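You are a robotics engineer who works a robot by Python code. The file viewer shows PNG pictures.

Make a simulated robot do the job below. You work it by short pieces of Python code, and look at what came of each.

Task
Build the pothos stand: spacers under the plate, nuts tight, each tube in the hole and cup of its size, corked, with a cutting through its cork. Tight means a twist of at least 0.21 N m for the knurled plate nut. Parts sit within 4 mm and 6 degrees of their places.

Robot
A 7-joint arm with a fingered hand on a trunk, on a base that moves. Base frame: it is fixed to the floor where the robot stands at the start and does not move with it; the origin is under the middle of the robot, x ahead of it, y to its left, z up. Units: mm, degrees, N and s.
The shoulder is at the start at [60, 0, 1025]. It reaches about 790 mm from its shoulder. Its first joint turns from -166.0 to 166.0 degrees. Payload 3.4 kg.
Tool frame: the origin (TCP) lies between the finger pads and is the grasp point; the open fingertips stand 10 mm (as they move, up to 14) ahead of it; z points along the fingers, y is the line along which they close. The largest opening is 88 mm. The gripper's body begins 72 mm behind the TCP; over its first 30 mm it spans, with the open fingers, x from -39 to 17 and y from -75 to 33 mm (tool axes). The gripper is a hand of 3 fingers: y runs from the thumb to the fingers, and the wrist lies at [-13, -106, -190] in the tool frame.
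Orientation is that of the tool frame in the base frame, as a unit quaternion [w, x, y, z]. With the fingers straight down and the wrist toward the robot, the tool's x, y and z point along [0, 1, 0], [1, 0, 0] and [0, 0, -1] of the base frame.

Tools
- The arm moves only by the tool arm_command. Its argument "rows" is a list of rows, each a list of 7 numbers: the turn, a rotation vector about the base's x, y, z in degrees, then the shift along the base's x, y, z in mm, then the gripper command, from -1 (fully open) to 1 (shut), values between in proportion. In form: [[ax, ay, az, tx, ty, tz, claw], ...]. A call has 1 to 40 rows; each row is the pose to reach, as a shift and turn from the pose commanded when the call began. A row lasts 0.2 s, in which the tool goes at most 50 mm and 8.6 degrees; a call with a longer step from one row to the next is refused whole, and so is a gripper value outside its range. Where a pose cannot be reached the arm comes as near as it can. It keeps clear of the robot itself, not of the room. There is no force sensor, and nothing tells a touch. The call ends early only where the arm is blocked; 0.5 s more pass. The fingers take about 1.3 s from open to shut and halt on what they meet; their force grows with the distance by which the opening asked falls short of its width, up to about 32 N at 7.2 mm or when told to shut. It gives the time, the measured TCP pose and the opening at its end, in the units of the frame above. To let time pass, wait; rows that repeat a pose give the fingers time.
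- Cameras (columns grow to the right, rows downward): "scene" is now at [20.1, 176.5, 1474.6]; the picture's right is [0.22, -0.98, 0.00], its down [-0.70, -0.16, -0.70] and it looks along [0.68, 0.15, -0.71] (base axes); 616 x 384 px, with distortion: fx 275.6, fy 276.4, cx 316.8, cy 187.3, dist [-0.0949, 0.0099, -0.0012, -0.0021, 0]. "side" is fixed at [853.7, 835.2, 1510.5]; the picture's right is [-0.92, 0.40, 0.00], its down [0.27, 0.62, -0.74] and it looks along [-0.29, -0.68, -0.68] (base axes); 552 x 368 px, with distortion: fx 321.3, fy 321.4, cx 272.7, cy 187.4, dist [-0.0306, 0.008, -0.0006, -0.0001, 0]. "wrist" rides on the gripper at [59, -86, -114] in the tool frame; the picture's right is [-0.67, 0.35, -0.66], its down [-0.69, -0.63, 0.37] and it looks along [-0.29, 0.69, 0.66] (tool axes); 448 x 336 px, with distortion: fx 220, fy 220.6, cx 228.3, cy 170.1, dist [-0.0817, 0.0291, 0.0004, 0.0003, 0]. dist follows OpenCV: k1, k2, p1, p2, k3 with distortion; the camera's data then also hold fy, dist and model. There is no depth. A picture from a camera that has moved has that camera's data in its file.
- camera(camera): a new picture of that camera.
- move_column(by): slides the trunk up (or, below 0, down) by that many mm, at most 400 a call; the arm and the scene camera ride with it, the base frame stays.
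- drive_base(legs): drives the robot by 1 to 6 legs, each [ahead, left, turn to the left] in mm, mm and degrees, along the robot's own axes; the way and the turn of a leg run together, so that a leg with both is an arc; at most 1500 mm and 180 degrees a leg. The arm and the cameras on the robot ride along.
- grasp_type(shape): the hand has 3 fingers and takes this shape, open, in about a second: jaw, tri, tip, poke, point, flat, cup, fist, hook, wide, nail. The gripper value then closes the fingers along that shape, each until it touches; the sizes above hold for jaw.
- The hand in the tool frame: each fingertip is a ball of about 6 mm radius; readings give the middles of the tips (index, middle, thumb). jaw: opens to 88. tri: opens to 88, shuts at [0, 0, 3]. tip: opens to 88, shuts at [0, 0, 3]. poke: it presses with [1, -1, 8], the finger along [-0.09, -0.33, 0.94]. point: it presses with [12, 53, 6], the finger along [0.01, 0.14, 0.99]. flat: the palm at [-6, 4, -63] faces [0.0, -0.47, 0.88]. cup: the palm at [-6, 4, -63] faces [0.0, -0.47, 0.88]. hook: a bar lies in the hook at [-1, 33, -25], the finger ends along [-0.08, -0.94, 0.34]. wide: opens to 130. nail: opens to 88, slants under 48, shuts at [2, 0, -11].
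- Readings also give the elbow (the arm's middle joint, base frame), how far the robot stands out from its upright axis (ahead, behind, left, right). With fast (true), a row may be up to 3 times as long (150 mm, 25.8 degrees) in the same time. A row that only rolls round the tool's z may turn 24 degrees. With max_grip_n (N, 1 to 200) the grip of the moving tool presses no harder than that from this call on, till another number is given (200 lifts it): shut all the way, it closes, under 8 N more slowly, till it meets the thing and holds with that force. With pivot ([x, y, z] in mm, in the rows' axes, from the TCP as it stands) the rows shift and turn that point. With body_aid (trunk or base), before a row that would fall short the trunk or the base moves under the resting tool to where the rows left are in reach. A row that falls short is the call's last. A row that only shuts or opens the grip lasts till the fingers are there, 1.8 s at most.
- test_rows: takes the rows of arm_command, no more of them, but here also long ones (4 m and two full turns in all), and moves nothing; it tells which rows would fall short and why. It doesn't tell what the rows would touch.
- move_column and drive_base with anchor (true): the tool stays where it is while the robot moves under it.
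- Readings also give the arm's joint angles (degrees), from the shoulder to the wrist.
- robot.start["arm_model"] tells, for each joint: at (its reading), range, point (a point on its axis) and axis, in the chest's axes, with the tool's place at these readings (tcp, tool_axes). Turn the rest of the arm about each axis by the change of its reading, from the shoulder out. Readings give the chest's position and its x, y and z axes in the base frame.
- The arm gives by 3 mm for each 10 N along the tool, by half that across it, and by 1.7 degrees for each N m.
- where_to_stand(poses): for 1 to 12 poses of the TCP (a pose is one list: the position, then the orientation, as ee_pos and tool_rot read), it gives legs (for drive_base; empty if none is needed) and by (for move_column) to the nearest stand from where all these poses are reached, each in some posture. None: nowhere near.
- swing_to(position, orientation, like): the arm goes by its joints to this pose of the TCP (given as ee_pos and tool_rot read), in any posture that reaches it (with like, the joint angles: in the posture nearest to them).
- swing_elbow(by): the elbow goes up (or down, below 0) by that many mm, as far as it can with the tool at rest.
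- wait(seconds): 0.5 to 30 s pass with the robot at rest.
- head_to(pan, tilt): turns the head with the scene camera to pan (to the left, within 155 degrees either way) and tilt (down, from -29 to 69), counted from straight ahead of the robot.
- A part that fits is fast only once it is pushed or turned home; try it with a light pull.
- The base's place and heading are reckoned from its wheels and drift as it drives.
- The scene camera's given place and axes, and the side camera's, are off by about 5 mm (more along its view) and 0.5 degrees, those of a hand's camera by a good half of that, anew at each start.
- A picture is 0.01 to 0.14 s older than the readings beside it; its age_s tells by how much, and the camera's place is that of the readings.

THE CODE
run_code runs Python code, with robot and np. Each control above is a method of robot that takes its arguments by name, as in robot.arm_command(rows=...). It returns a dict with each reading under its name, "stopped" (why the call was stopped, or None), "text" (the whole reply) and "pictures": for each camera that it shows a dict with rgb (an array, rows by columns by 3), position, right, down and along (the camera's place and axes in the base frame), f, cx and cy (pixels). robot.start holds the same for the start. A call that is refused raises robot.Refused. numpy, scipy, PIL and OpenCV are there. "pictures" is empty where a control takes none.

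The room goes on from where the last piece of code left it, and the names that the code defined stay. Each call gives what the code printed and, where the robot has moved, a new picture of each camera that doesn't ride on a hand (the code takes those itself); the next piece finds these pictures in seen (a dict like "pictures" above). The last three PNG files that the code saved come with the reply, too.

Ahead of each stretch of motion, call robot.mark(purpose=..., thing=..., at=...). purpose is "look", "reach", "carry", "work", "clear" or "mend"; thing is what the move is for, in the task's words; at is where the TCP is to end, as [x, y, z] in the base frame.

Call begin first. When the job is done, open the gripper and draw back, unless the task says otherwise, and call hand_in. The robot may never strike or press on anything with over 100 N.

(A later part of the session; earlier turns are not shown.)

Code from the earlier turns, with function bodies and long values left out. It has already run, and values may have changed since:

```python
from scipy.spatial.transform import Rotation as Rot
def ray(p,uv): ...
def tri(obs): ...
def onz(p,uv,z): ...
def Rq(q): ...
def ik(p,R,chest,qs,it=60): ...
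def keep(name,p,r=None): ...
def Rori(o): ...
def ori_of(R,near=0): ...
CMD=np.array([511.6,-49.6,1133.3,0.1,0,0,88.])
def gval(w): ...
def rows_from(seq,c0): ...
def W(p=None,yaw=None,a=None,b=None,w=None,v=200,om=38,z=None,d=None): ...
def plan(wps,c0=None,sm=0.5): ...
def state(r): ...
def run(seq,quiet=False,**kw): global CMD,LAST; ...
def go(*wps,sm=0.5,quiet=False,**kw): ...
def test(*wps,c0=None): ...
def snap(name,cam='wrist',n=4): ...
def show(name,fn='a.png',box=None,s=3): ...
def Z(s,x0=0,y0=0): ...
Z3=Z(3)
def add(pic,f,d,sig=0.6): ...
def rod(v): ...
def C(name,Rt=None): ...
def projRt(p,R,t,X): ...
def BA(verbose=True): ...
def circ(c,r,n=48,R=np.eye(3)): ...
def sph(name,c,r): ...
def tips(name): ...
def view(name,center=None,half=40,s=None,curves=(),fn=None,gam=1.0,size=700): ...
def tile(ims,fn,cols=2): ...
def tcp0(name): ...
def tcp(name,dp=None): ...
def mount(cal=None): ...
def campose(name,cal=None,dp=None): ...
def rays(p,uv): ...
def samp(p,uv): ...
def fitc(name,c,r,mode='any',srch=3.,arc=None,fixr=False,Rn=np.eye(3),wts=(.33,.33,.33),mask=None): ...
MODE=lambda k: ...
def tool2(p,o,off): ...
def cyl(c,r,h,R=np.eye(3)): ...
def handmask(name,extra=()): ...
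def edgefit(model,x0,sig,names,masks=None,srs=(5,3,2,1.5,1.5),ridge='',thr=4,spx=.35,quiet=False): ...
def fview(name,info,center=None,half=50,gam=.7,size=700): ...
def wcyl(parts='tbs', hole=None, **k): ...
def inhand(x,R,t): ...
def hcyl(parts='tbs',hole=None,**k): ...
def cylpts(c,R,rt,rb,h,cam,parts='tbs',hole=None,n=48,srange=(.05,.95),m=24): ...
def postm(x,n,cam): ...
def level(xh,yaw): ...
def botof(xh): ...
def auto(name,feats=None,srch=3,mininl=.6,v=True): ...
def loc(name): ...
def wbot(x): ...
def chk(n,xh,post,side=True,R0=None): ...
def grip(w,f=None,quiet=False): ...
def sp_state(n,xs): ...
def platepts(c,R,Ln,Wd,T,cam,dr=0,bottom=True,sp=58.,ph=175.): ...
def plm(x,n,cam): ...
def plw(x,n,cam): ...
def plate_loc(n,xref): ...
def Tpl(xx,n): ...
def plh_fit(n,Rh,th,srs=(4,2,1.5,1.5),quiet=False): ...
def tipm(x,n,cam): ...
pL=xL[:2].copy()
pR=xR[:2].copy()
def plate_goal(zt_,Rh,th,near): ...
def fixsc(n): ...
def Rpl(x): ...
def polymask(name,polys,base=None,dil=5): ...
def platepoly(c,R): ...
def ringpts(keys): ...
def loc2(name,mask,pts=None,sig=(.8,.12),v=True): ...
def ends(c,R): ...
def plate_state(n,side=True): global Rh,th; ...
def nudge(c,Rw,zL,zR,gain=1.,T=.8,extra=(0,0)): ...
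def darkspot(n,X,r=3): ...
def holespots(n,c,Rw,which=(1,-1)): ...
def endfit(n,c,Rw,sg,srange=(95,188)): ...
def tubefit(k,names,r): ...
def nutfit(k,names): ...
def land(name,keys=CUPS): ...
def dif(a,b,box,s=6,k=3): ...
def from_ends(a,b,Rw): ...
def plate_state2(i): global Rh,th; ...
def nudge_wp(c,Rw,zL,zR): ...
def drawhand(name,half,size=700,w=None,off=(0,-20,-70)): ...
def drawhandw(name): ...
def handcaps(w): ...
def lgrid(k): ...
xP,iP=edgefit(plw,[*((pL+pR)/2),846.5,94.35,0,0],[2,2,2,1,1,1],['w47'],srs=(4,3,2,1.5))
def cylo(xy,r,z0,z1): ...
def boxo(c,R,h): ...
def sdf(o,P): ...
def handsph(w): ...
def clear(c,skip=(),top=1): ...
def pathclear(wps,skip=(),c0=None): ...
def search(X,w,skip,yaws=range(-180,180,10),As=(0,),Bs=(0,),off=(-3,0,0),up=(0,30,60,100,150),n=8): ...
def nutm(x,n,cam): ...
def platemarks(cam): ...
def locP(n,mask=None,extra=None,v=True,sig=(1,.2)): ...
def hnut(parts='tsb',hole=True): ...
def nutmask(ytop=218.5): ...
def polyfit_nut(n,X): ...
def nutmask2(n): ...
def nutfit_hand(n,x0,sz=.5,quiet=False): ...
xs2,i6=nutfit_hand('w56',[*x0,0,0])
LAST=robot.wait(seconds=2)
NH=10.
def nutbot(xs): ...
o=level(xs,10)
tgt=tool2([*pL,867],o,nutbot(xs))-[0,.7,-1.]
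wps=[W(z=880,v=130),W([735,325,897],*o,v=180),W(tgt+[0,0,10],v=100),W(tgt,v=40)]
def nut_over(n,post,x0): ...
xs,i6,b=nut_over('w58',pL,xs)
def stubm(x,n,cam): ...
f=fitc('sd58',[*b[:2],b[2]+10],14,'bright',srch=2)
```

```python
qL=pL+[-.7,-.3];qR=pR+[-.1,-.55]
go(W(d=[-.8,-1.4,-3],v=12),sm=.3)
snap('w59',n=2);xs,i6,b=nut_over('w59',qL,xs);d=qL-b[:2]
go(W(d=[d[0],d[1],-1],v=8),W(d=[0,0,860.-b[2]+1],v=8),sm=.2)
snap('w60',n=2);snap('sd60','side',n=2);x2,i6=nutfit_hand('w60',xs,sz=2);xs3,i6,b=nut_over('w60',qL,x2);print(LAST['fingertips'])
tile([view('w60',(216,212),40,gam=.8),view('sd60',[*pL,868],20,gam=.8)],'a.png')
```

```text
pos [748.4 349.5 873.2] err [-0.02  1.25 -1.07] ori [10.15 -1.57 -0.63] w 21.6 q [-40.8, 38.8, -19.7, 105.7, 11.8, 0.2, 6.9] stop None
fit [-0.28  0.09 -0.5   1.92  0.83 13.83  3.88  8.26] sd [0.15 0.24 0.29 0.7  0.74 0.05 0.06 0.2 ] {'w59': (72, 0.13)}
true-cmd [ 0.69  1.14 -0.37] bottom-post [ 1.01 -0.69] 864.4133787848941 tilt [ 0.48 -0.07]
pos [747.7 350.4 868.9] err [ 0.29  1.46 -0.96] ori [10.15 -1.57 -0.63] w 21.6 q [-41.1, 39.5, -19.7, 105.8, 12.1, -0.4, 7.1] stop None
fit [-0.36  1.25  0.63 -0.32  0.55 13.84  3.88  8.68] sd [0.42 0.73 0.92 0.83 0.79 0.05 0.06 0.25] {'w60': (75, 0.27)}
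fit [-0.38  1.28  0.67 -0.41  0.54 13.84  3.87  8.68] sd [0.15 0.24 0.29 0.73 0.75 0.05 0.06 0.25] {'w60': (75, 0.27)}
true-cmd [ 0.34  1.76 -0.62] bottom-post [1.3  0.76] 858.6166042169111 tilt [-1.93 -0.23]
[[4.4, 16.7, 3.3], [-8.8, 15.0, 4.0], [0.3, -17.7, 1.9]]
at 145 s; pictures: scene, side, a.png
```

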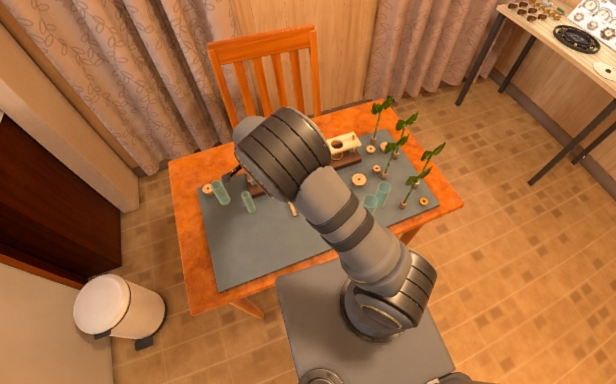

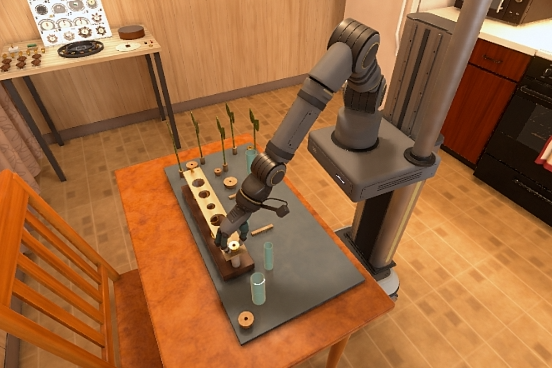

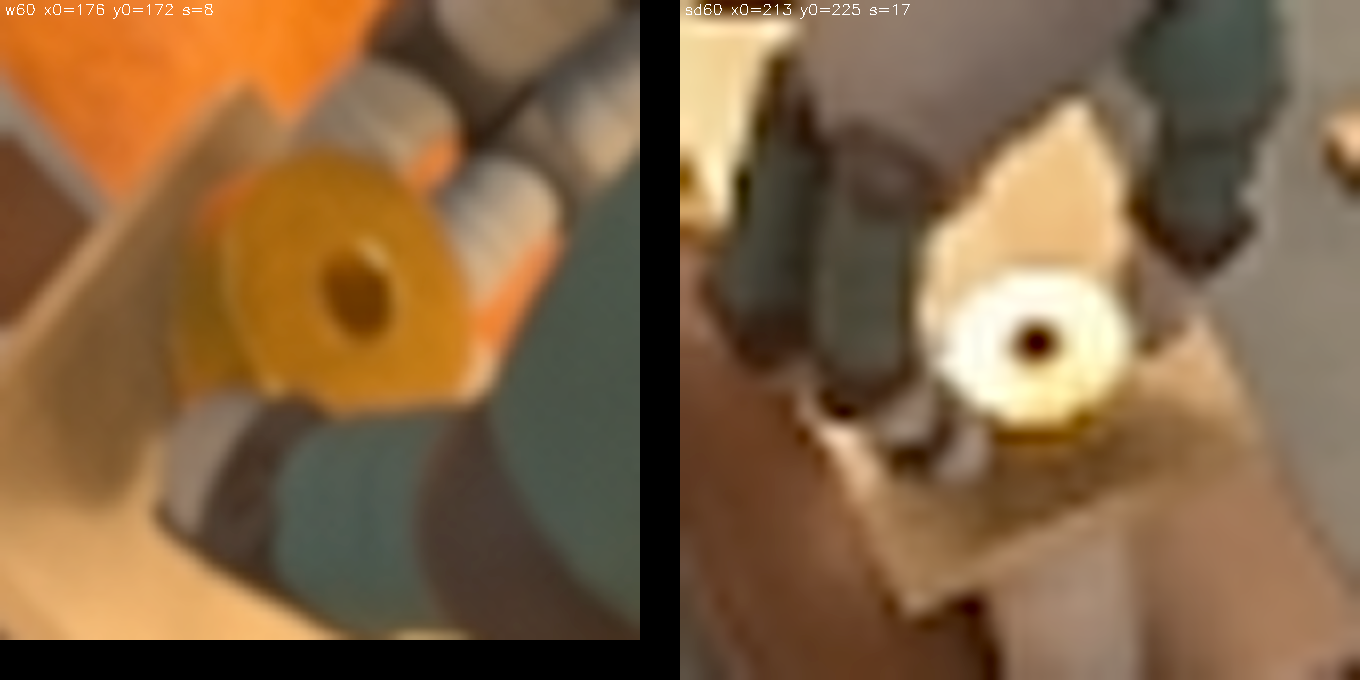

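```python
def nutpx(n,xs):
    R,t=tcp(n);f=fitc(n,t+R@xs[:3],3.85,'dark',srch=5);return f['uv']
def nut_rel(n,post,xs):
    """height of the nut's top, assuming it is on the post's axis"""
    e=locP(n,polymask(n,[np.array([(192,186),(240,186),(240,240),(192,240)])]),v=False);u=nutpx(n,xs);o_,d_=ray(C(n),u);s=((post-o_[:2])@d_[:2])/(d_[:2]@d_[:2]);X=o_+s*d_
    R,t=tcp(n);print(n,'px',u,'top z',X[2].round(2),'side miss',np.linalg.norm(X[:2]-post).round(2),'in tool',R.T@(X-t),'true-cmd',e);return X,R.T@(X-t)
for n in('w58','w59','w60'):nut_rel(n,qL,xs)
go(W(d=[0,-.3,-3],v=8),sm=.2)
snap('w61',n=2);nut_rel('w61',qL,xs);print(LAST['fingertips'])
tile([view('w60',(216,212),40,gam=.8),view('w61',(216,212),40,gam=.8)],'a.png')
```

```text
w58 px [219.8  208.92] top z 877.88 side miss 1.62 in tool [ 0.45 -0.16 -0.78] true-cmd [-0.18  1.25 -0.16]
w59 px [220.43 209.32] top z 875.81 side miss 0.11 in tool [ 0.43 -0.86 -1.85] true-cmd [ 0.65  1.2  -0.29]
w60 px [220.26 208.46] top z 869.42 side miss 1.08 in tool [ 0.02  0.81 -0.24] true-cmd [ 0.37  1.72 -0.7 ]
pos [748.2 349.5 865.4] err [ 0.79  0.86 -1.46] ori [10.15 -1.41 -0.61] w 21.9 q [-40.6, 40.0, -19.2, 105.7, 12.0, -0.9, 7.1] stop None
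w61 px [219.98 208.25] top z 865.98 side miss 1.06 in tool [ 0.26  0.8  -0.2 ] true-cmd [ 0.4   1.76 -1.1 ]
[[4.4, 16.7, 3.3], [-8.8, 15.0, 4.0], [0.3, -17.7, 1.9]]
at 146 s; pictures: scene, side, a.png
```

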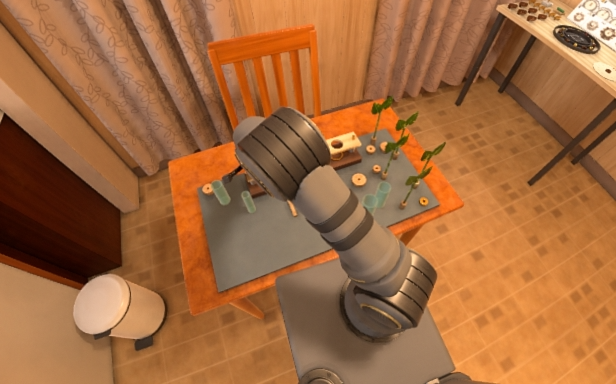

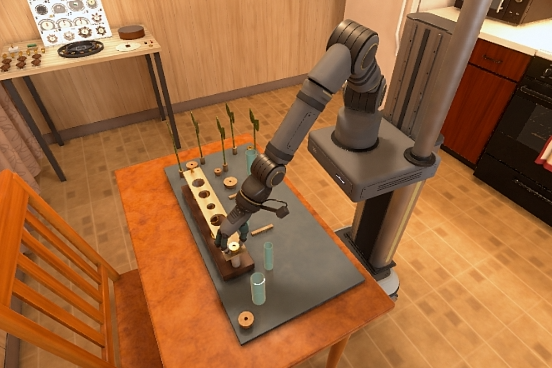

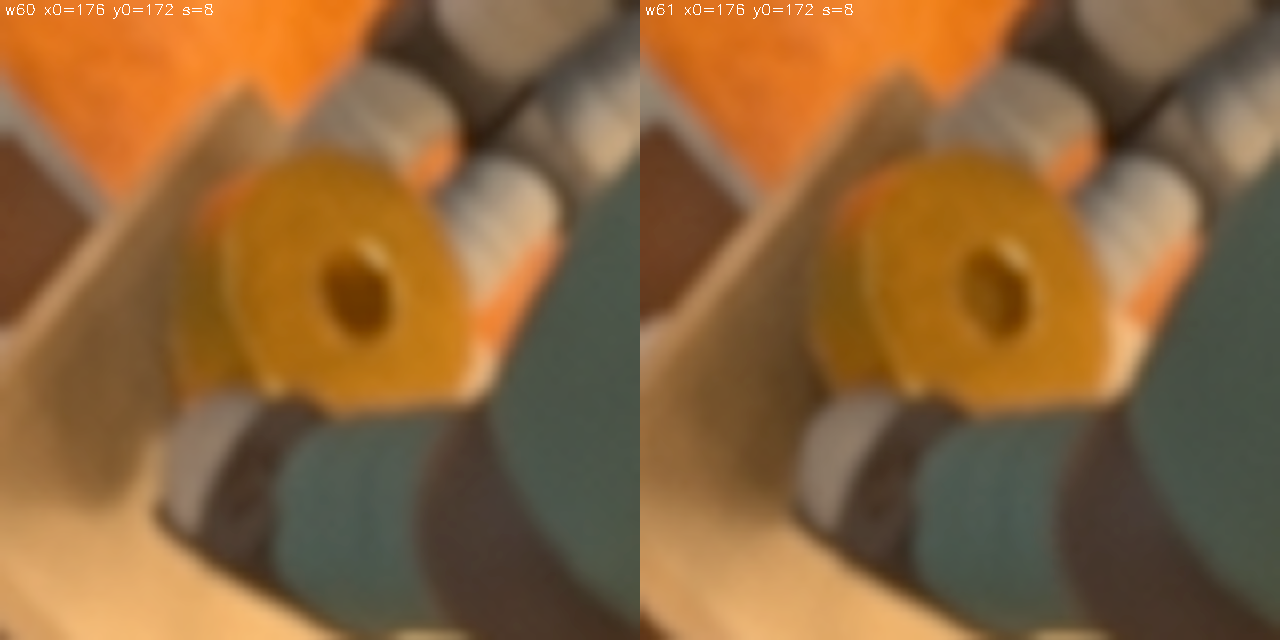

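```python
def nut_top(n,post,z0,v=True):
    """nut on the post: fit its height from the outer rim"""
    e=locP(n,polymask(n,[np.array([(190,184),(242,184),(242,242),(190,242)])]),v=False)
    m=lambda x,nn,cam:cylpts(np.r_[post+x[:2],x[2]],rod([x[3],x[4],0]),13.85,13.85,8.6,cam,'tsb',m=5)
    x,ii=edgefit(m,[0,0,z0,0,0],[.4,.4,3,1.5,1.5],[n],masks={n:nutmask2(n)},srs=(5,3,2,1.5),thr=3,quiet=True);R,t=tcp(n);inh=R.T@(np.r_[post+x[:2],x[2]]-t)
    if v:print(n,'nut',x,'in tool',inh,'tcp z',t[2].round(1),'true-cmd',e)
    return x,inh,ii,e
x,inh,ii,e=nut_top('w61',qL,866)
for i,dz in((62,4.),(63,3.)):
    go(W(d=[0,-.3*(i==62),-dz],v=8),sm=.2);snap(f'w{i}',n=2);x,inh2,ii,e=nut_top(f'w{i}',qL,x[2]-dz+.5)
    if inh2[2]<inh[2]-.7:break
tile([view('w61',(216,212),40,gam=.8),fview(f'w{i}',ii,(216,212),40)],'a.png')
```

```text
w61 nut [  0.37   0.95 865.71  -0.8   -0.7 ] in tool [ 0.31  0.72 -0.01] tcp z 865.7 true-cmd [ 0.44  1.7  -1.18]
pos [748.  349.6 863.3] err [0.59 1.26 0.44] ori [10.15 -1.57 -0.63] w 22.4 q [-40.3, 40.4, -18.9, 105.5, 12.0, -1.2, 7.1] stop None
w62 nut [  0.37   0.9  864.44   0.03   0.11] in tool [ 0.6   0.18 -1.05] tcp z 863.4 true-cmd [1.06 1.76 0.53]
at 148 s; pictures: scene, side, a.png
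```

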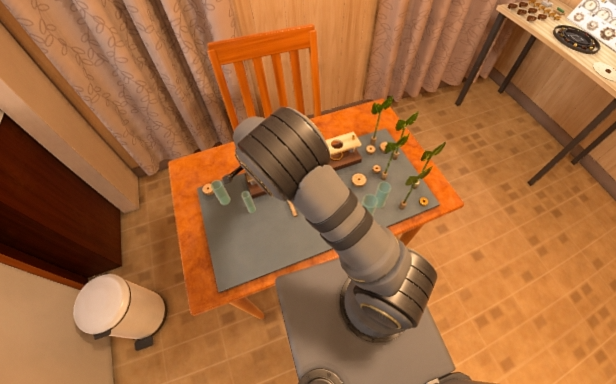

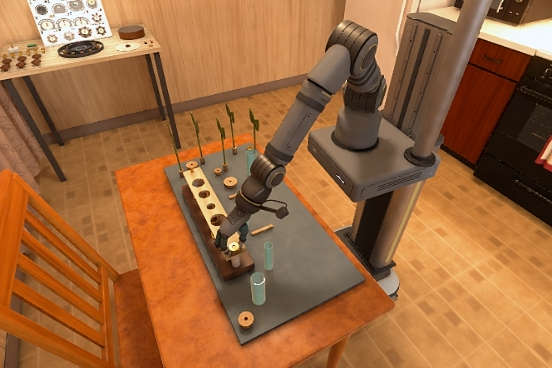

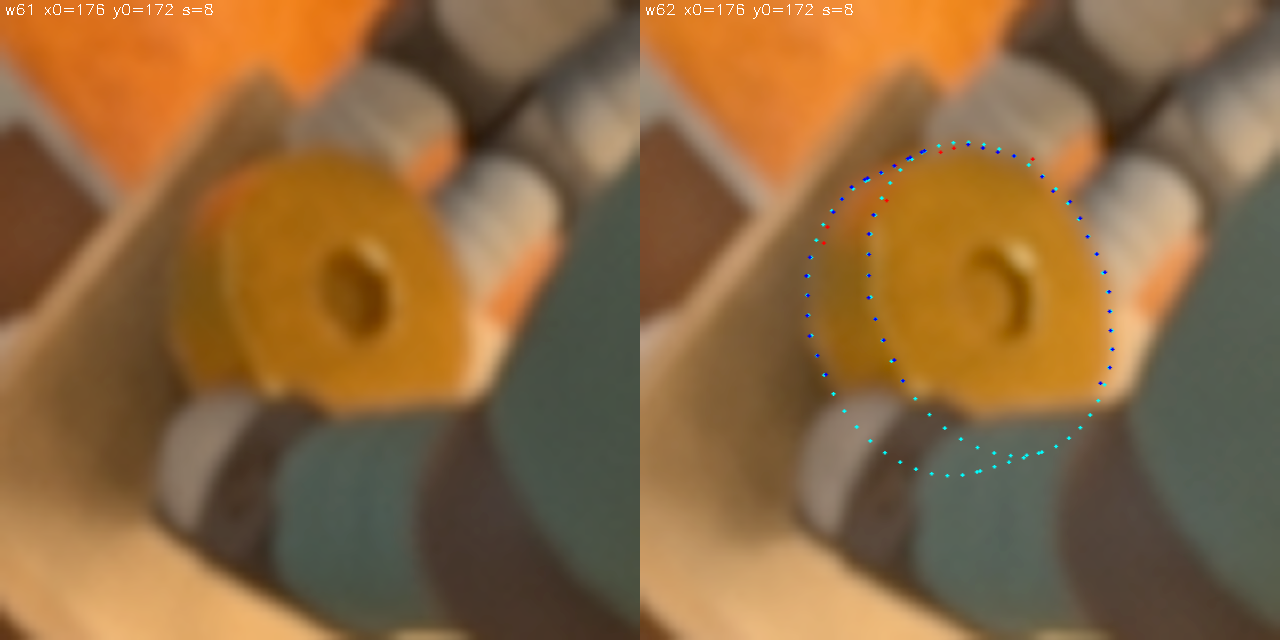

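```python
qL=qL+[.3,.6]
robot.mark(purpose='work',thing='knurled plate nut',at=[748,350,862])
test(W(yaw=-100,a=0,b=0,om=40))
go(W(d=[.3,0,0],yaw=-100,a=0,b=0,om=40),sm=.3)
snap('w64',n=2);x,inh,ii,e=nut_top('w64',qL,863.5);print(LAST['fingertips'],LAST['text'].split('joints allow')[-1][:60])
tile([fview('w64',ii,(216,212),40),view('w64',(224,168),165)],'a.png')
```

```text
every row is in reach
fingertips at the last pose, as now bent (base frame): [[750.0, 332.0, 859.0], [736.0, 337.0, 859.0], [751.0, 367.0, 860.0]]
pos [748.  349.1 864.4] err [0.29 0.76 1.54] ori [-100.1    -0.46    0.04] w 21.2 q [-49.6, 87.1, -66.1, 34.7, 35.5, 97.1, 118.8] stop None
w64 nut [  0.26  -0.06 863.74   0.57  -0.34] in tool [ 0.84 -0.26 -0.35] tcp z 863.4 true-cmd [0.11 1.92 0.53]
[[5.8, 16.1, 2.7], [-9.6, 13.7, 3.2], [0.3, -17.7, 1.9]]  a turn about the tool's z of: [0.0, -230.0]
trunk travel le
at 151 s; pictures: scene, side, a.png
```

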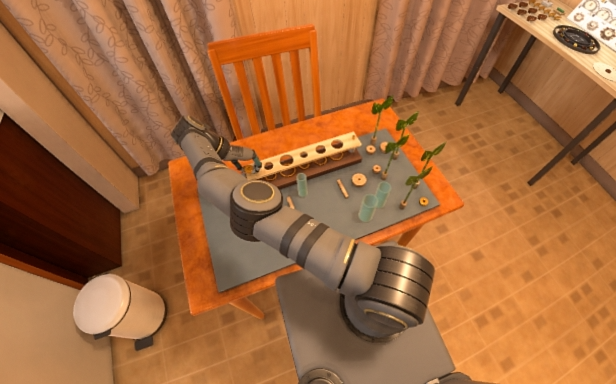

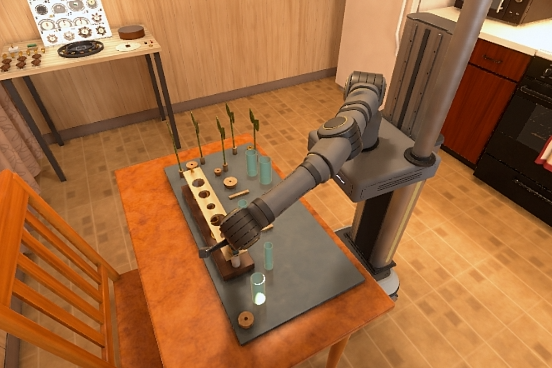

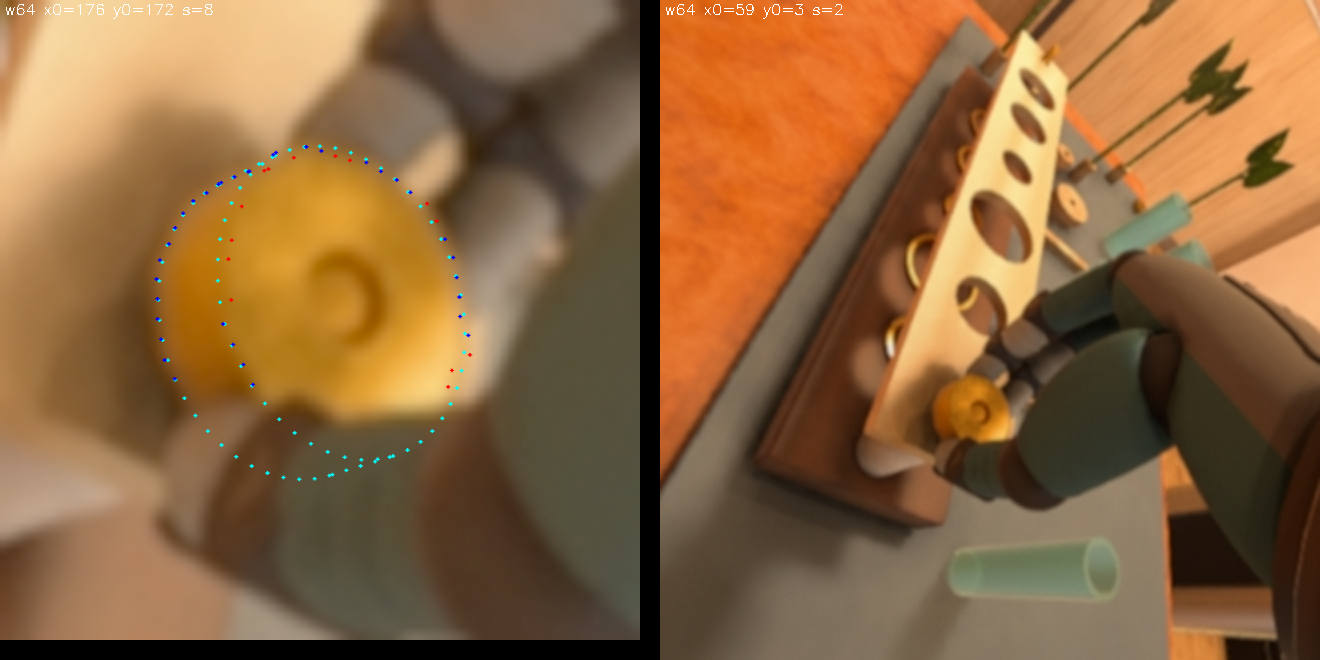

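```python
def rows_from(seq,c0):
    R0=Rori(c0[3:6]);out=[]
    for c in seq:
        if np.abs(c[4:6]-c0[4:6]).max()<1e-9:rv=np.array([0,0,c[3]-c0[3]])
        else:rv=Rot.from_matrix(Rori(c[3:6])@R0.T).as_rotvec(degrees=True)
        out.append([float(v) for v in np.r_[rv,c[:3]-c0[:3],gval(c[6])]])
    return out
def regrip_stroke(y1,y0,z,f,om=70,omb=95,xy=None,quiet=True):
    c=CMD.copy();c[6]=40;seq=[c.copy()]
    if xy is not None:c[:2]=xy
    c[2]=z;seq.append(c.copy());seq+=list(plan([W(yaw=y1,om=omb)],c,sm=.5));c=seq[-1].copy()
    t0=LAST['clock'];run(seq,quiet=quiet);t1=LAST['clock'];e1=np.array(LAST['ee_pos'])-CMD[:3]
    c[6]=0;seq=[c.copy()]+list(plan([W(yaw=y0,om=om)],c,sm=.5));run(seq,quiet=quiet,max_grip_n=f)
    print('times',round(t1-t0,1),round(LAST['clock']-t1,1),'err open',e1,'end',np.array(LAST['ee_pos'])-CMD[:3],'yaw',ori_of(Rq(LAST['tool_rot']),y0).round(1),'w',LAST['grip_width'],LAST['joint angles'])
print(CMD)
regrip_stroke(115,-100,862.3,8,om=60,omb=80)
snap('w65',n=2);x,inh,ii,e=nut_top('w65',qL,862.5);print(LAST['fingertips'])
tile([view('w64',(216,212),40,gam=.8),fview('w65',ii,(216,212),40)],'a.png')
```

```text
[ 747.71  348.34  862.86 -100.      0.      0.      0.  ]
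times 5.2 5.4 err open [-0.21  1.16 -0.6 ] end [1.29 1.46 0.1 ] yaw [-100.    -0.4   -0.1] w 21.2 [-49.8, 88.0, -68.3, 34.9, 37.9, 97.1, 118.0]
w65 nut [  0.71  -0.3  863.99   0.36  -1.13] in tool [-0.72 -1.32 -1.9 ] tcp z 862.1 true-cmd [ 1.91  0.35 -0.2 ]
[[5.2, 16.1, 3.3], [-8.9, 14.6, 3.3], [0.1, -18.6, 1.7]]
at 162 s; pictures: scene, side, a.png
```

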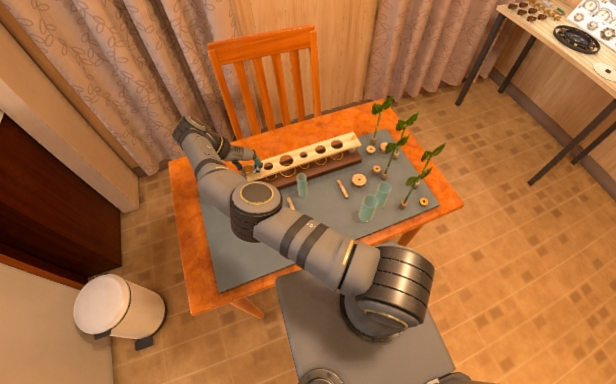

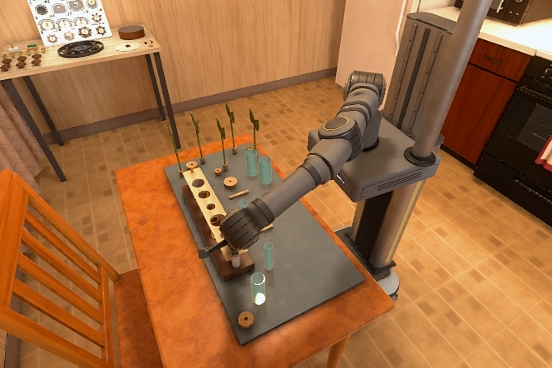

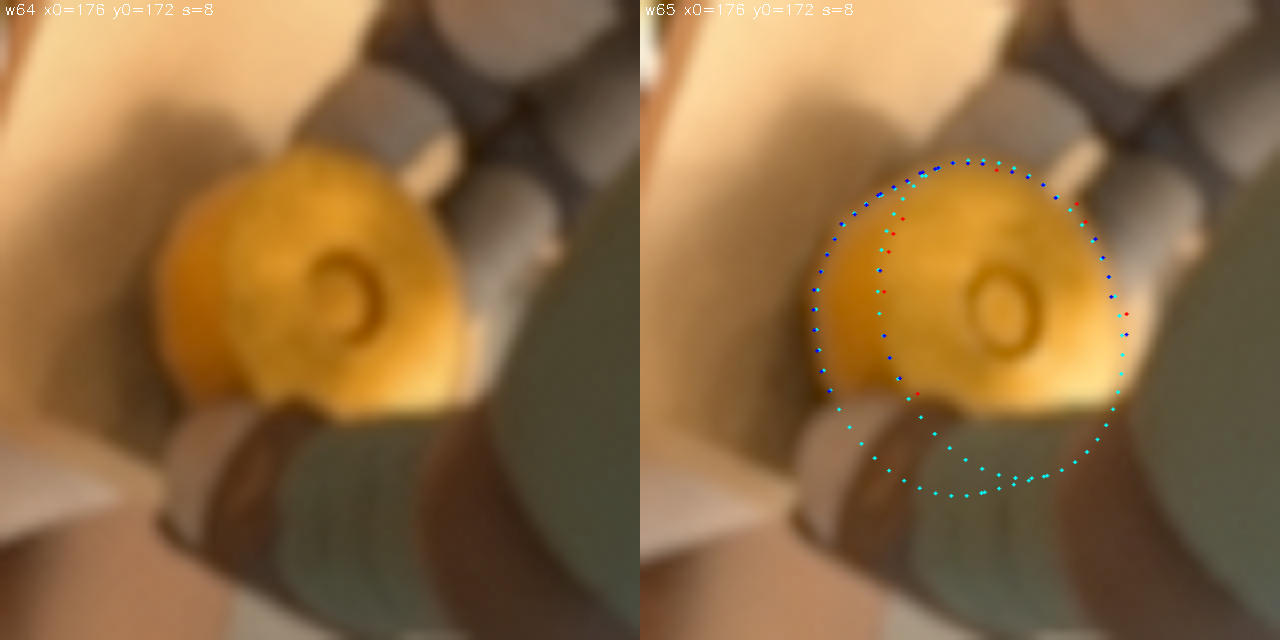

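```python
def protrude(n,post,z0):
    """rise of the post's tip over the nut's top"""
    R,t=tcp(n)
    def m(x,nn,cam):
        a=cylpts(np.r_[x[:3]],np.eye(3),13.85,13.85,8.6,cam,'tsb',m=5);b=cylpts(np.r_[x[:2],x[2]+x[3]],np.eye(3),3.6,3.6,1,cam,'u',n=32);return [np.concatenate(z) for z in zip(a,b)]
    return edgefit(m,[*post,z0,862.3-z0],[1,1,1,1.5],[n],masks={n:nutmask2(n)},srs=(4,2,1.5),thr=3)
regrip_stroke(115,-100,861.6,8,om=65,omb=95,xy=[747.5,348.6]);snap('w66',n=2)
regrip_stroke(115,-100,860.7,8,om=65,omb=95);snap('w67',n=2)
for n,z in(('w66',861.4),('w67',860.5)):x,inh,ii,e=nut_top(n,qL,z)
tile([view('w66',(218,210),30,gam=.9),view('w67',(218,210),30,gam=.9)],'a.png')
```

```text
times 4.8 5.5 err open [ 1.4  0.3 -0.8] end [ 0.9  2.5 -2. ] yaw [-100.3   -0.6    0.2] w 20.3 [-49.2, 88.5, -68.1, 33.1, 37.6, 97.9, 119.0]
times 4.8 5.9 err open [0.6 2.5 2.2] end [0.4 1.8 0.8] yaw [-100.    -0.3    0.3] w 0.0 [-49.9, 88.7, -68.9, 34.5, 38.6, 97.1, 118.3]
w66 nut [ -0.01   0.11 863.74   1.24  -0.45] in tool [ 1.09 -0.61 -3.56] tcp z 860.2 true-cmd [-0.25  1.5  -1.42]
w67 nut [ -0.79   0.52 861.73   0.44  -0.4 ] in tool [ 0.63 -0.93 -0.79] tcp z 860.9 true-cmd [-0.63  1.54  0.24]
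at 185 s; pictures: scene, side, a.png
```

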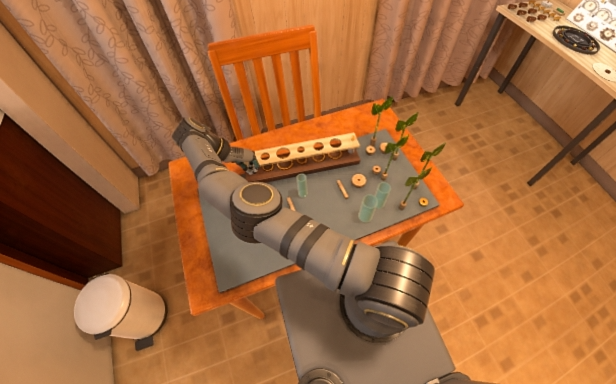

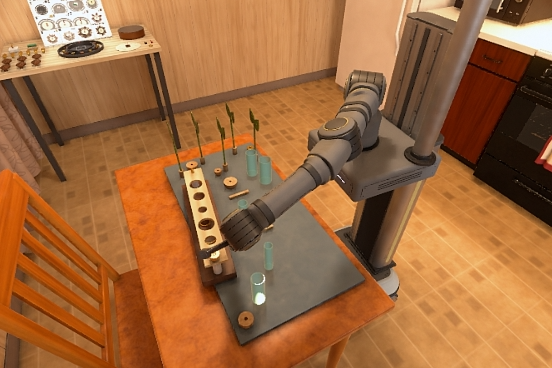

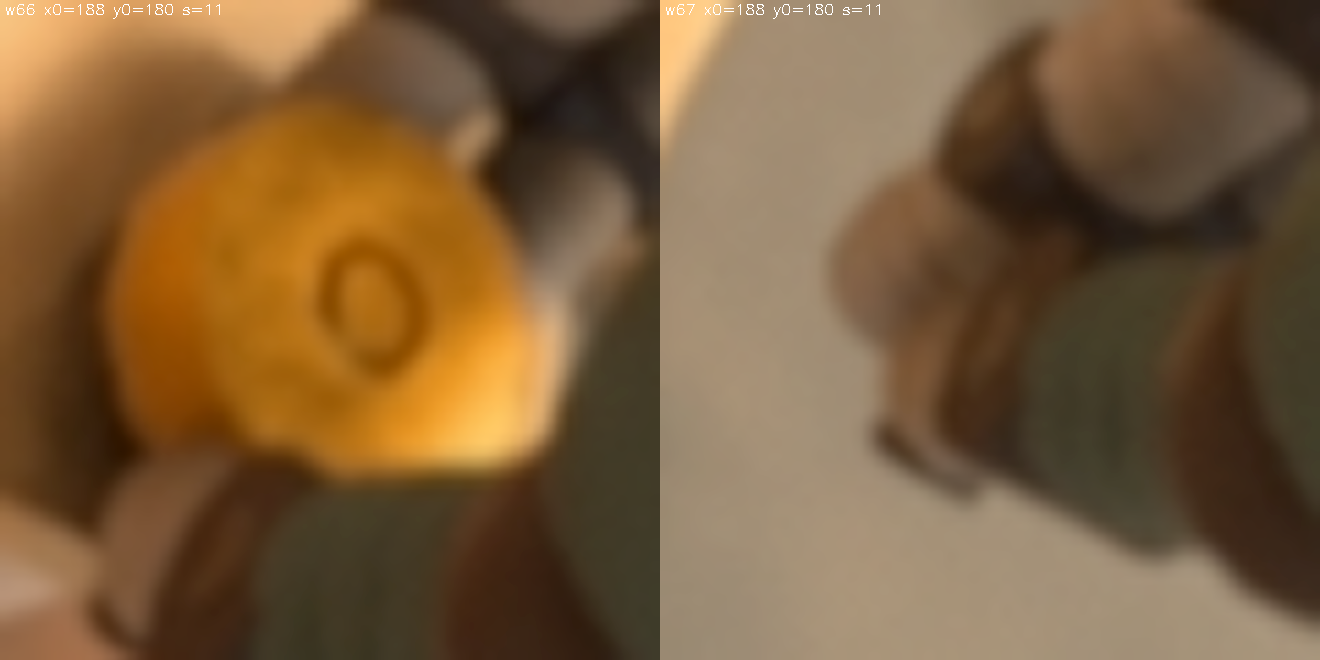

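```python
snap('sd67','side');snap('sc67','scene');snap('w67')
show('w67','a.png');show('sd67','b.png',(150,130,290,310),7);show('w66','c.png')
print(LAST['text'])
```

```text
clock: 182.9
ee_pos: [747.9, 350.4, 861.5]
tool_rot: [0.003, 0.996, -0.087, 0.002]
grip_width: 0.0
shape: jaw
fingertips: [[5.6, 2.1, 4.8], [-9.3, 3.6, 3.3], [-2.5, -1.3, 2.2]]
joint angles: [-49.9, 88.7, -68.9, 34.5, 38.6, 97.1, 118.3]
elbow: [471.2, 332.4, 1097.8]
joints allow a turn about the tool's z of: [0.0, -230.0]
trunk travel left (down, up): [-573.0, 17.0]
robot x, y, heading: [216.9, 154.9, 0.0]
stands out: [625.0, 268.0, 359.0, 281.0]
chest position: [217.3, 158.8, 1102.4]
chest axes: [[1.0, -0.0039, 0.0], [0.0039, 1.0, -0.0012], [0.0, 0.0012, 1.0]]
head pan, tilt: [-18.0, 58.0]
at 195 s; pictures: a.png, b.png, c.png
```

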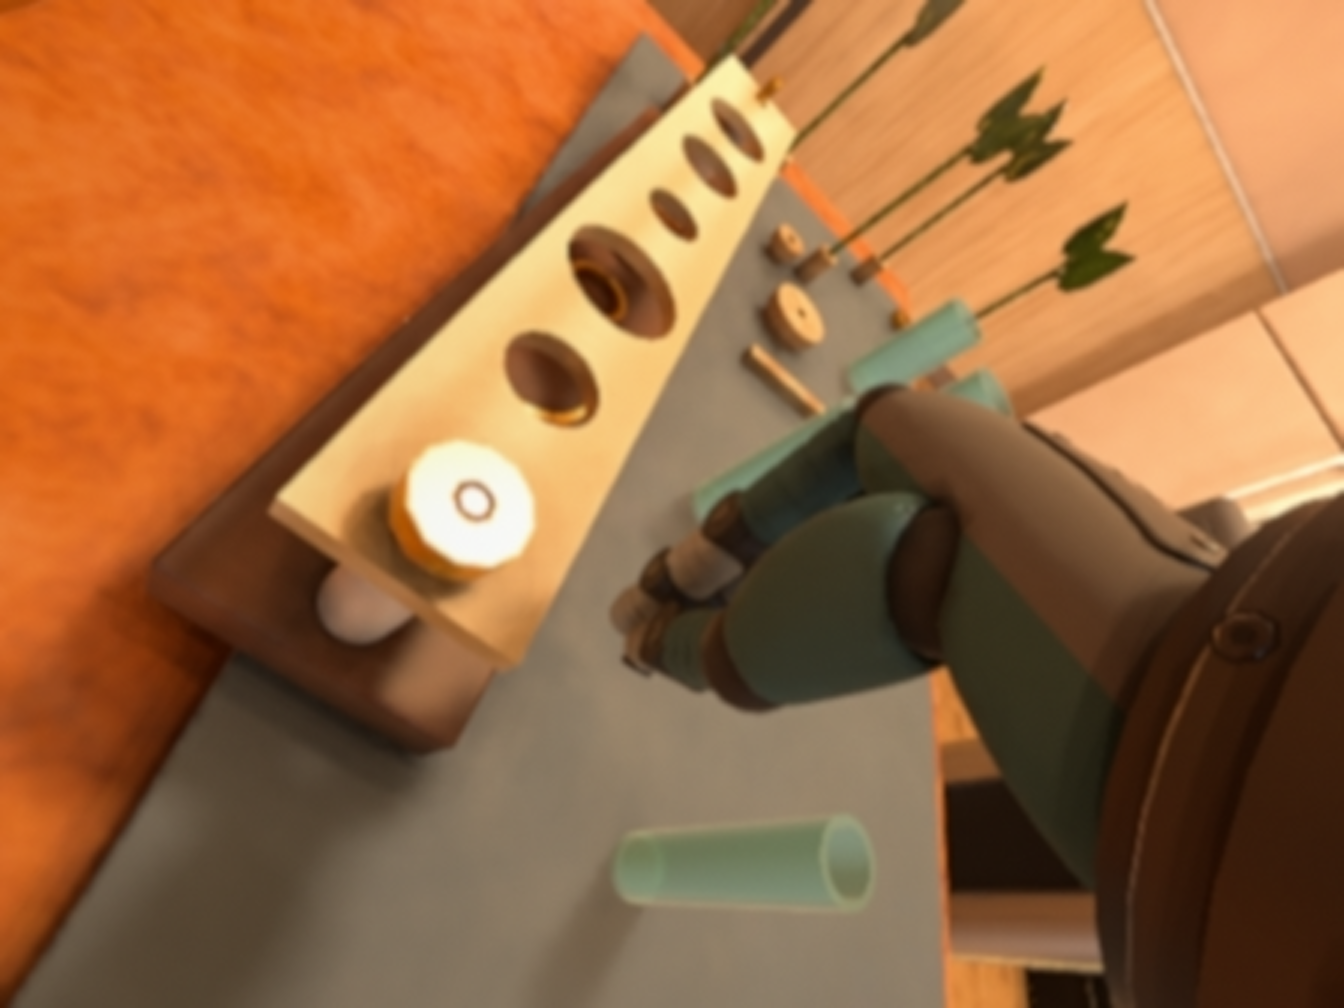

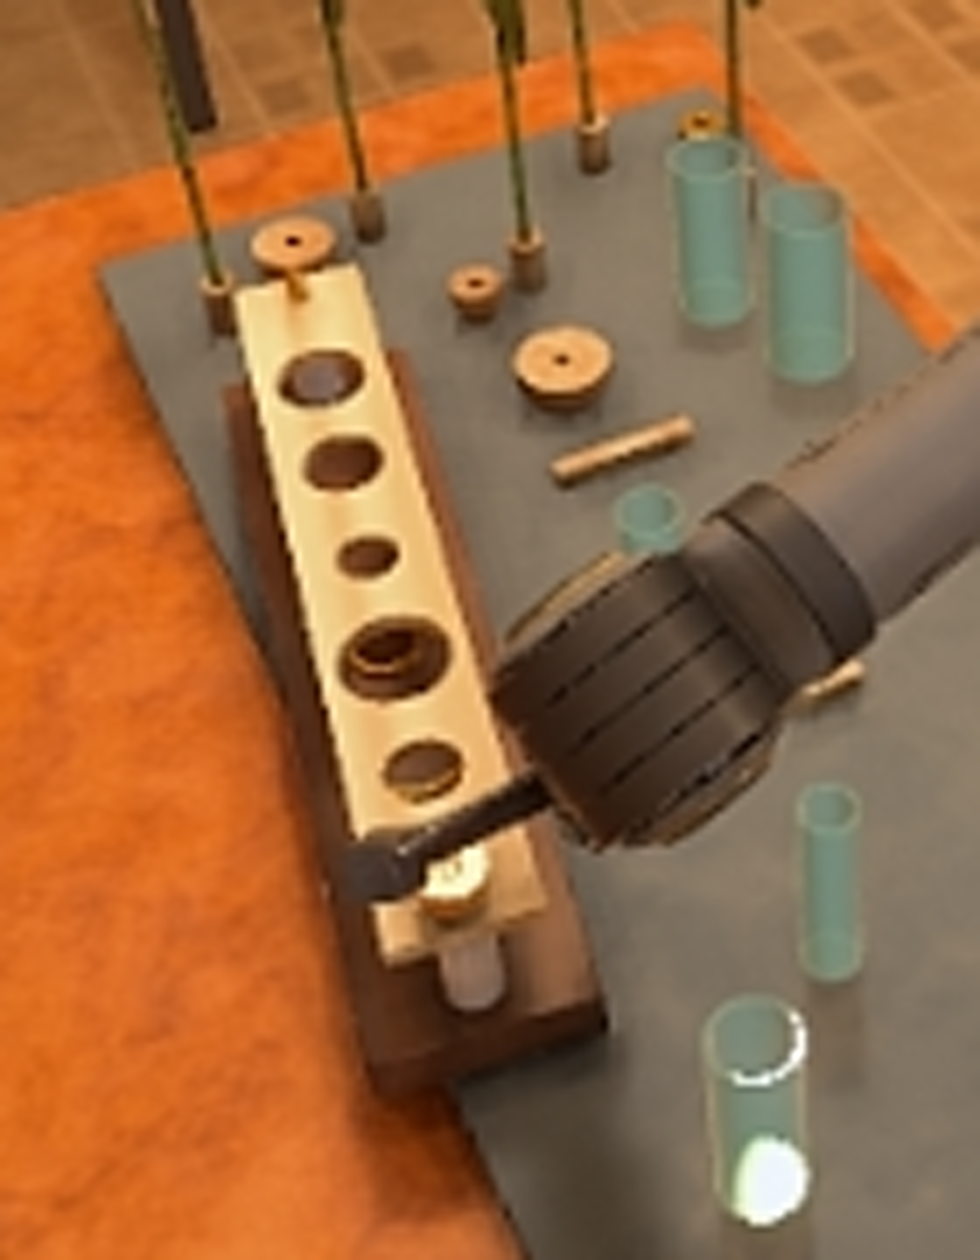

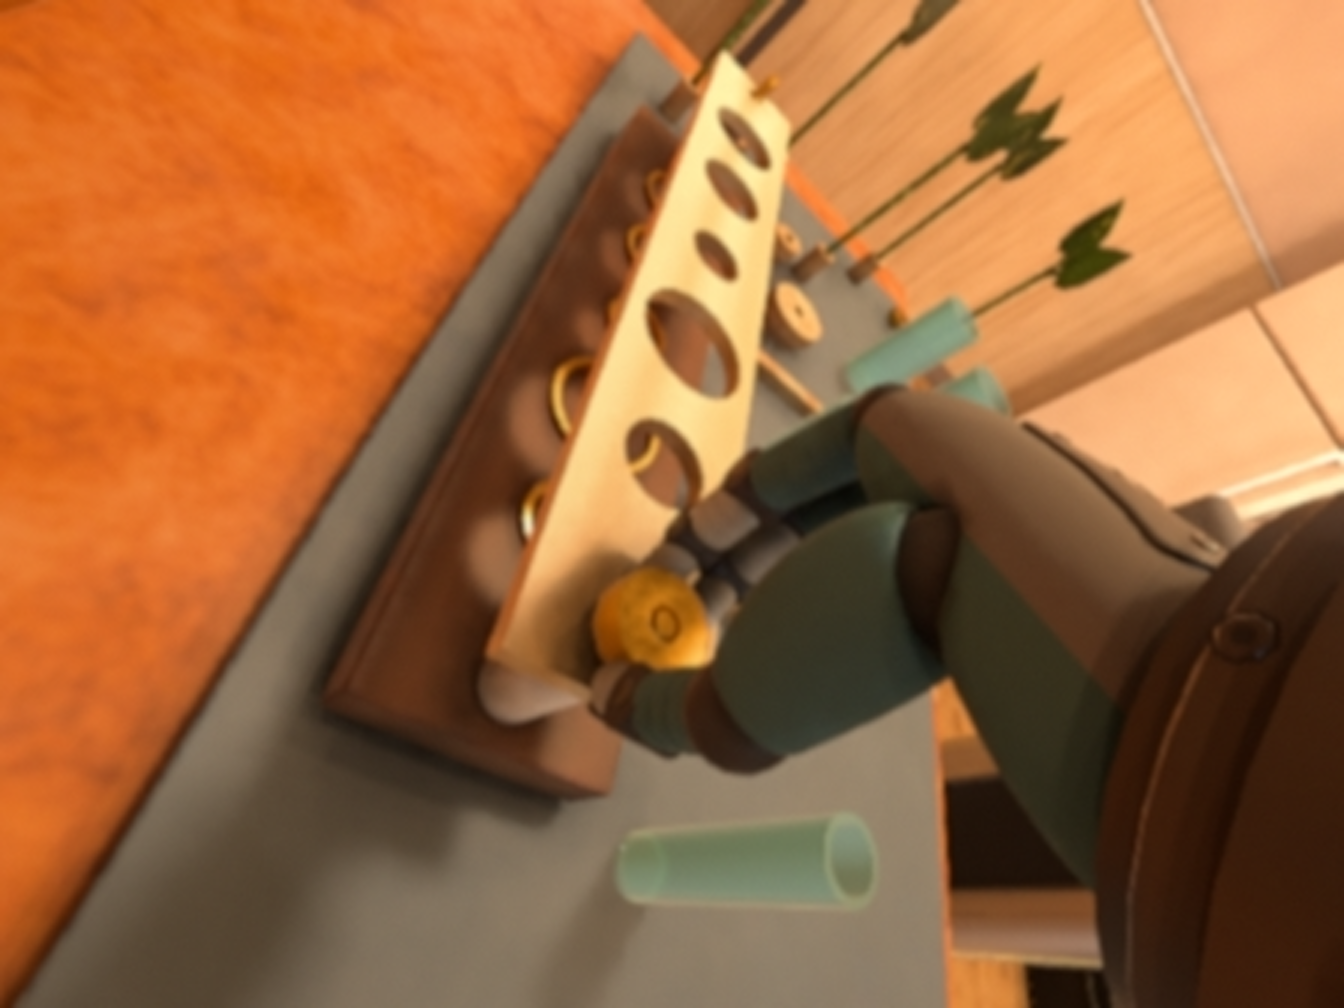

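```python
Xl=onz(C('w67'),Z3(551,378),846.5);Xr=onz(C('w67'),Z3(738,130),846.5);print(Xl,Xr)
yw=np.degrees(np.arctan2(*(Xl-Xr)[1::-1]));c0=Xl-116*(Xl-Xr)/np.linalg.norm(Xl-Xr)
mk=polymask('w67',[np.array([(128,145),(180,145),(180,195),(128,195)])])
xP2,iP=edgefit(plw,[*c0,yw,0,0],[4,4,2,2,1,1],['w67'],masks={'w67':mk},srs=(8,5,3,2,1.5));Rw=Rpl(xP2);nL=xP2[:3]+175*Rw[:,0];nR=xP2[:3]-175*Rw[:,0];print(nL,nR,'centre moved',xP2[:2]-xP[:2])
m=lambda x,nn,cam:cylpts(x[:3],rod([x[3],x[4],0]),13.85,13.85,x[5],cam,'tsb',m=5,hole=3.9)
x,ii=edgefit(m,[*nL[:2],862,0,0,9],[.5,.5,5,1.5,1.5,3],['w67'],srs=(8,5,3,2,1.5));print('nut top over plate',x[2]-nL[2])
print(tri([(C('w67'),Z3(475,501)),(C('sd67'),Z(7,150,130)(452,868))]))
tile([view('w67',x[:3],40,gam=.8),fview('w67',ii,half=40),view('sd67',x[:3],16,gam=.8),view('sc67',x[:3],16,gam=.8)],'a.png')
```

```text
[794.54 292.92 846.5 ] [777.96  60.46 846.5 ]
fit [786.2  176.89 846.87  86.13  -0.16  -0.01] sd [0.05 0.13 0.09 0.02 0.23 0.03] {'w67': (353, 0.2)}
[798.03 351.49 846.89] [774.38   2.29 846.85] centre moved [24.87  1.74]
fit [798.11 349.74 860.46   0.    -0.08   8.78] sd [0.08 0.24 0.38 0.5  0.53 0.22] {'w67': (106, 0.33)}
nut top over plate 13.56403127905537
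(array([797.98, 348.09, 857.28]), [0.9510797472329187, 0.9510797472329557])
at 195 s; pictures: a.png
```

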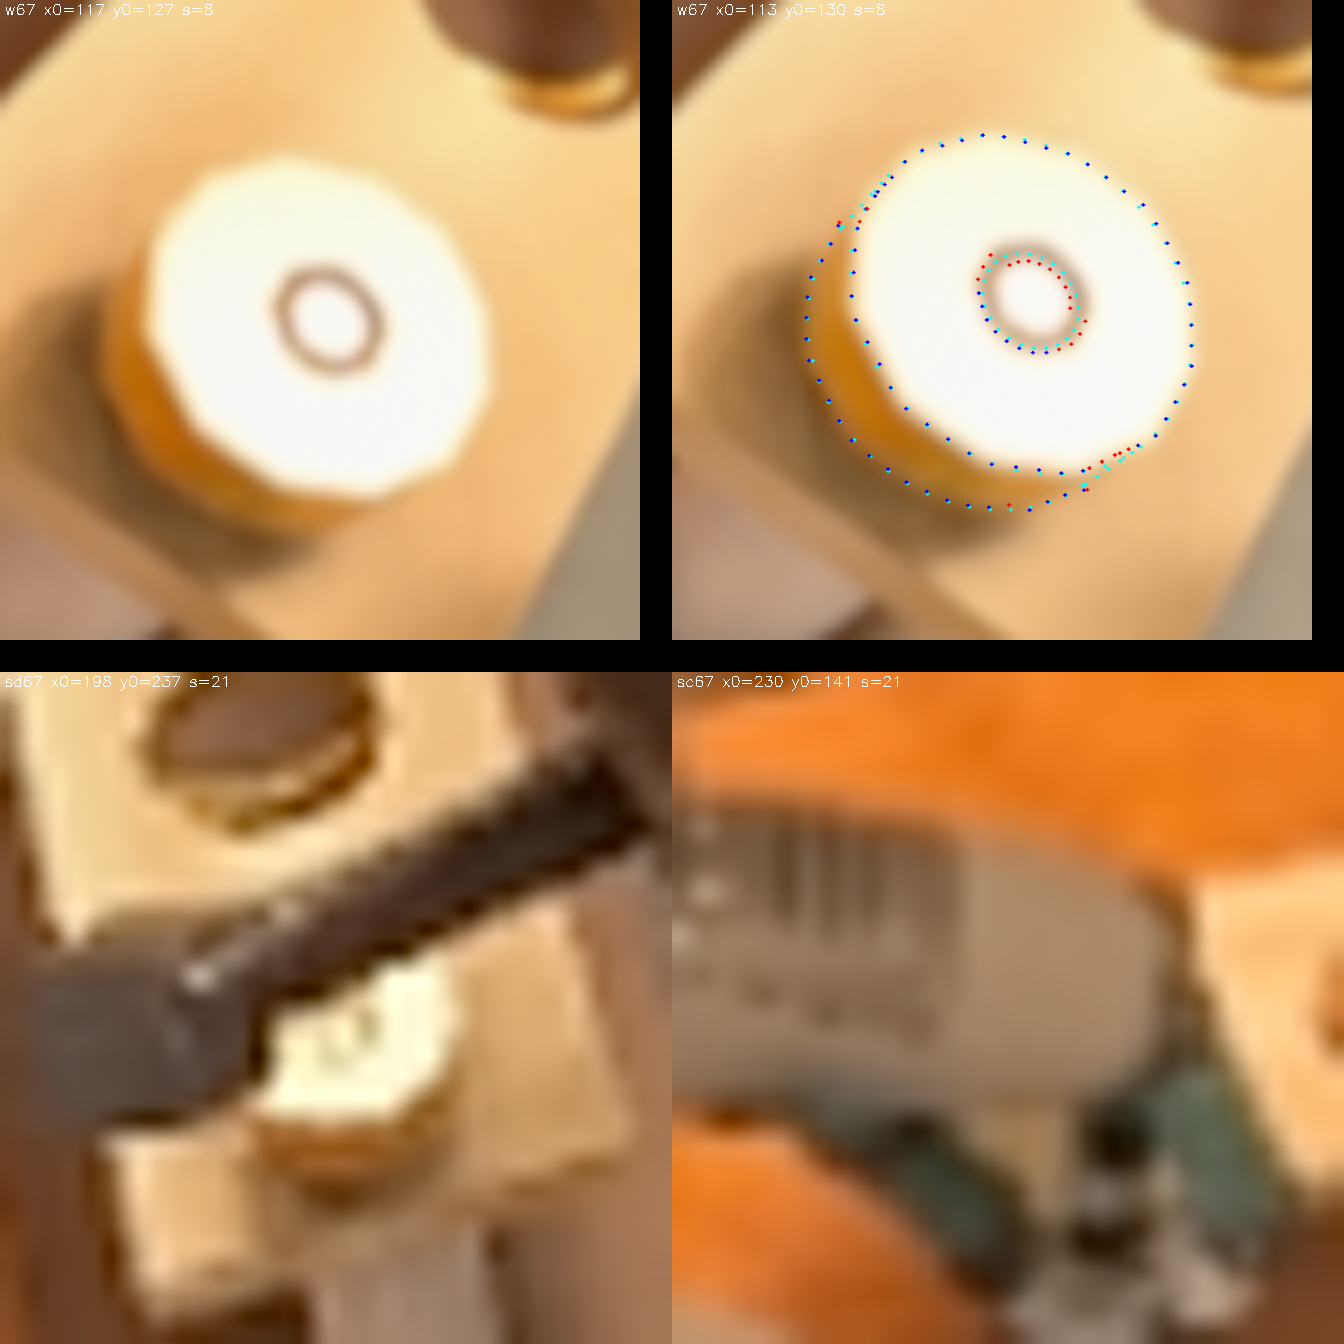

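```python
ims=[]
for n,c_ in(('w61',[*qL,865.7]),('w62',[*qL,864.4]),('w64',[*qL,863.7]),('w65',[*(qL+[.7,0]),864]),('w66',[*qL,863.7]),('w67',x[:3])):
    mk=nutmask2(n) if n!='w67' else handmask(n)
    m=lambda y,nn,cam:cylpts(y[:3],np.eye(3),13.85,13.85,8.7,cam,'tsb',m=5)
    y,ii=edgefit(m,c_,[2,2,.5],[n],masks={n:mk},srs=(4,2,1.5),thr=3,quiet=True)
    ims.append(view(n,y,10,curves=[circ(y,4.1),y,y+[0,0,1],y+[0,0,-1],y+[0,0,2]],size=440,gam=1.3))
tile(ims,'a.png',3)
```

```text
at 195 s; pictures: a.png
```

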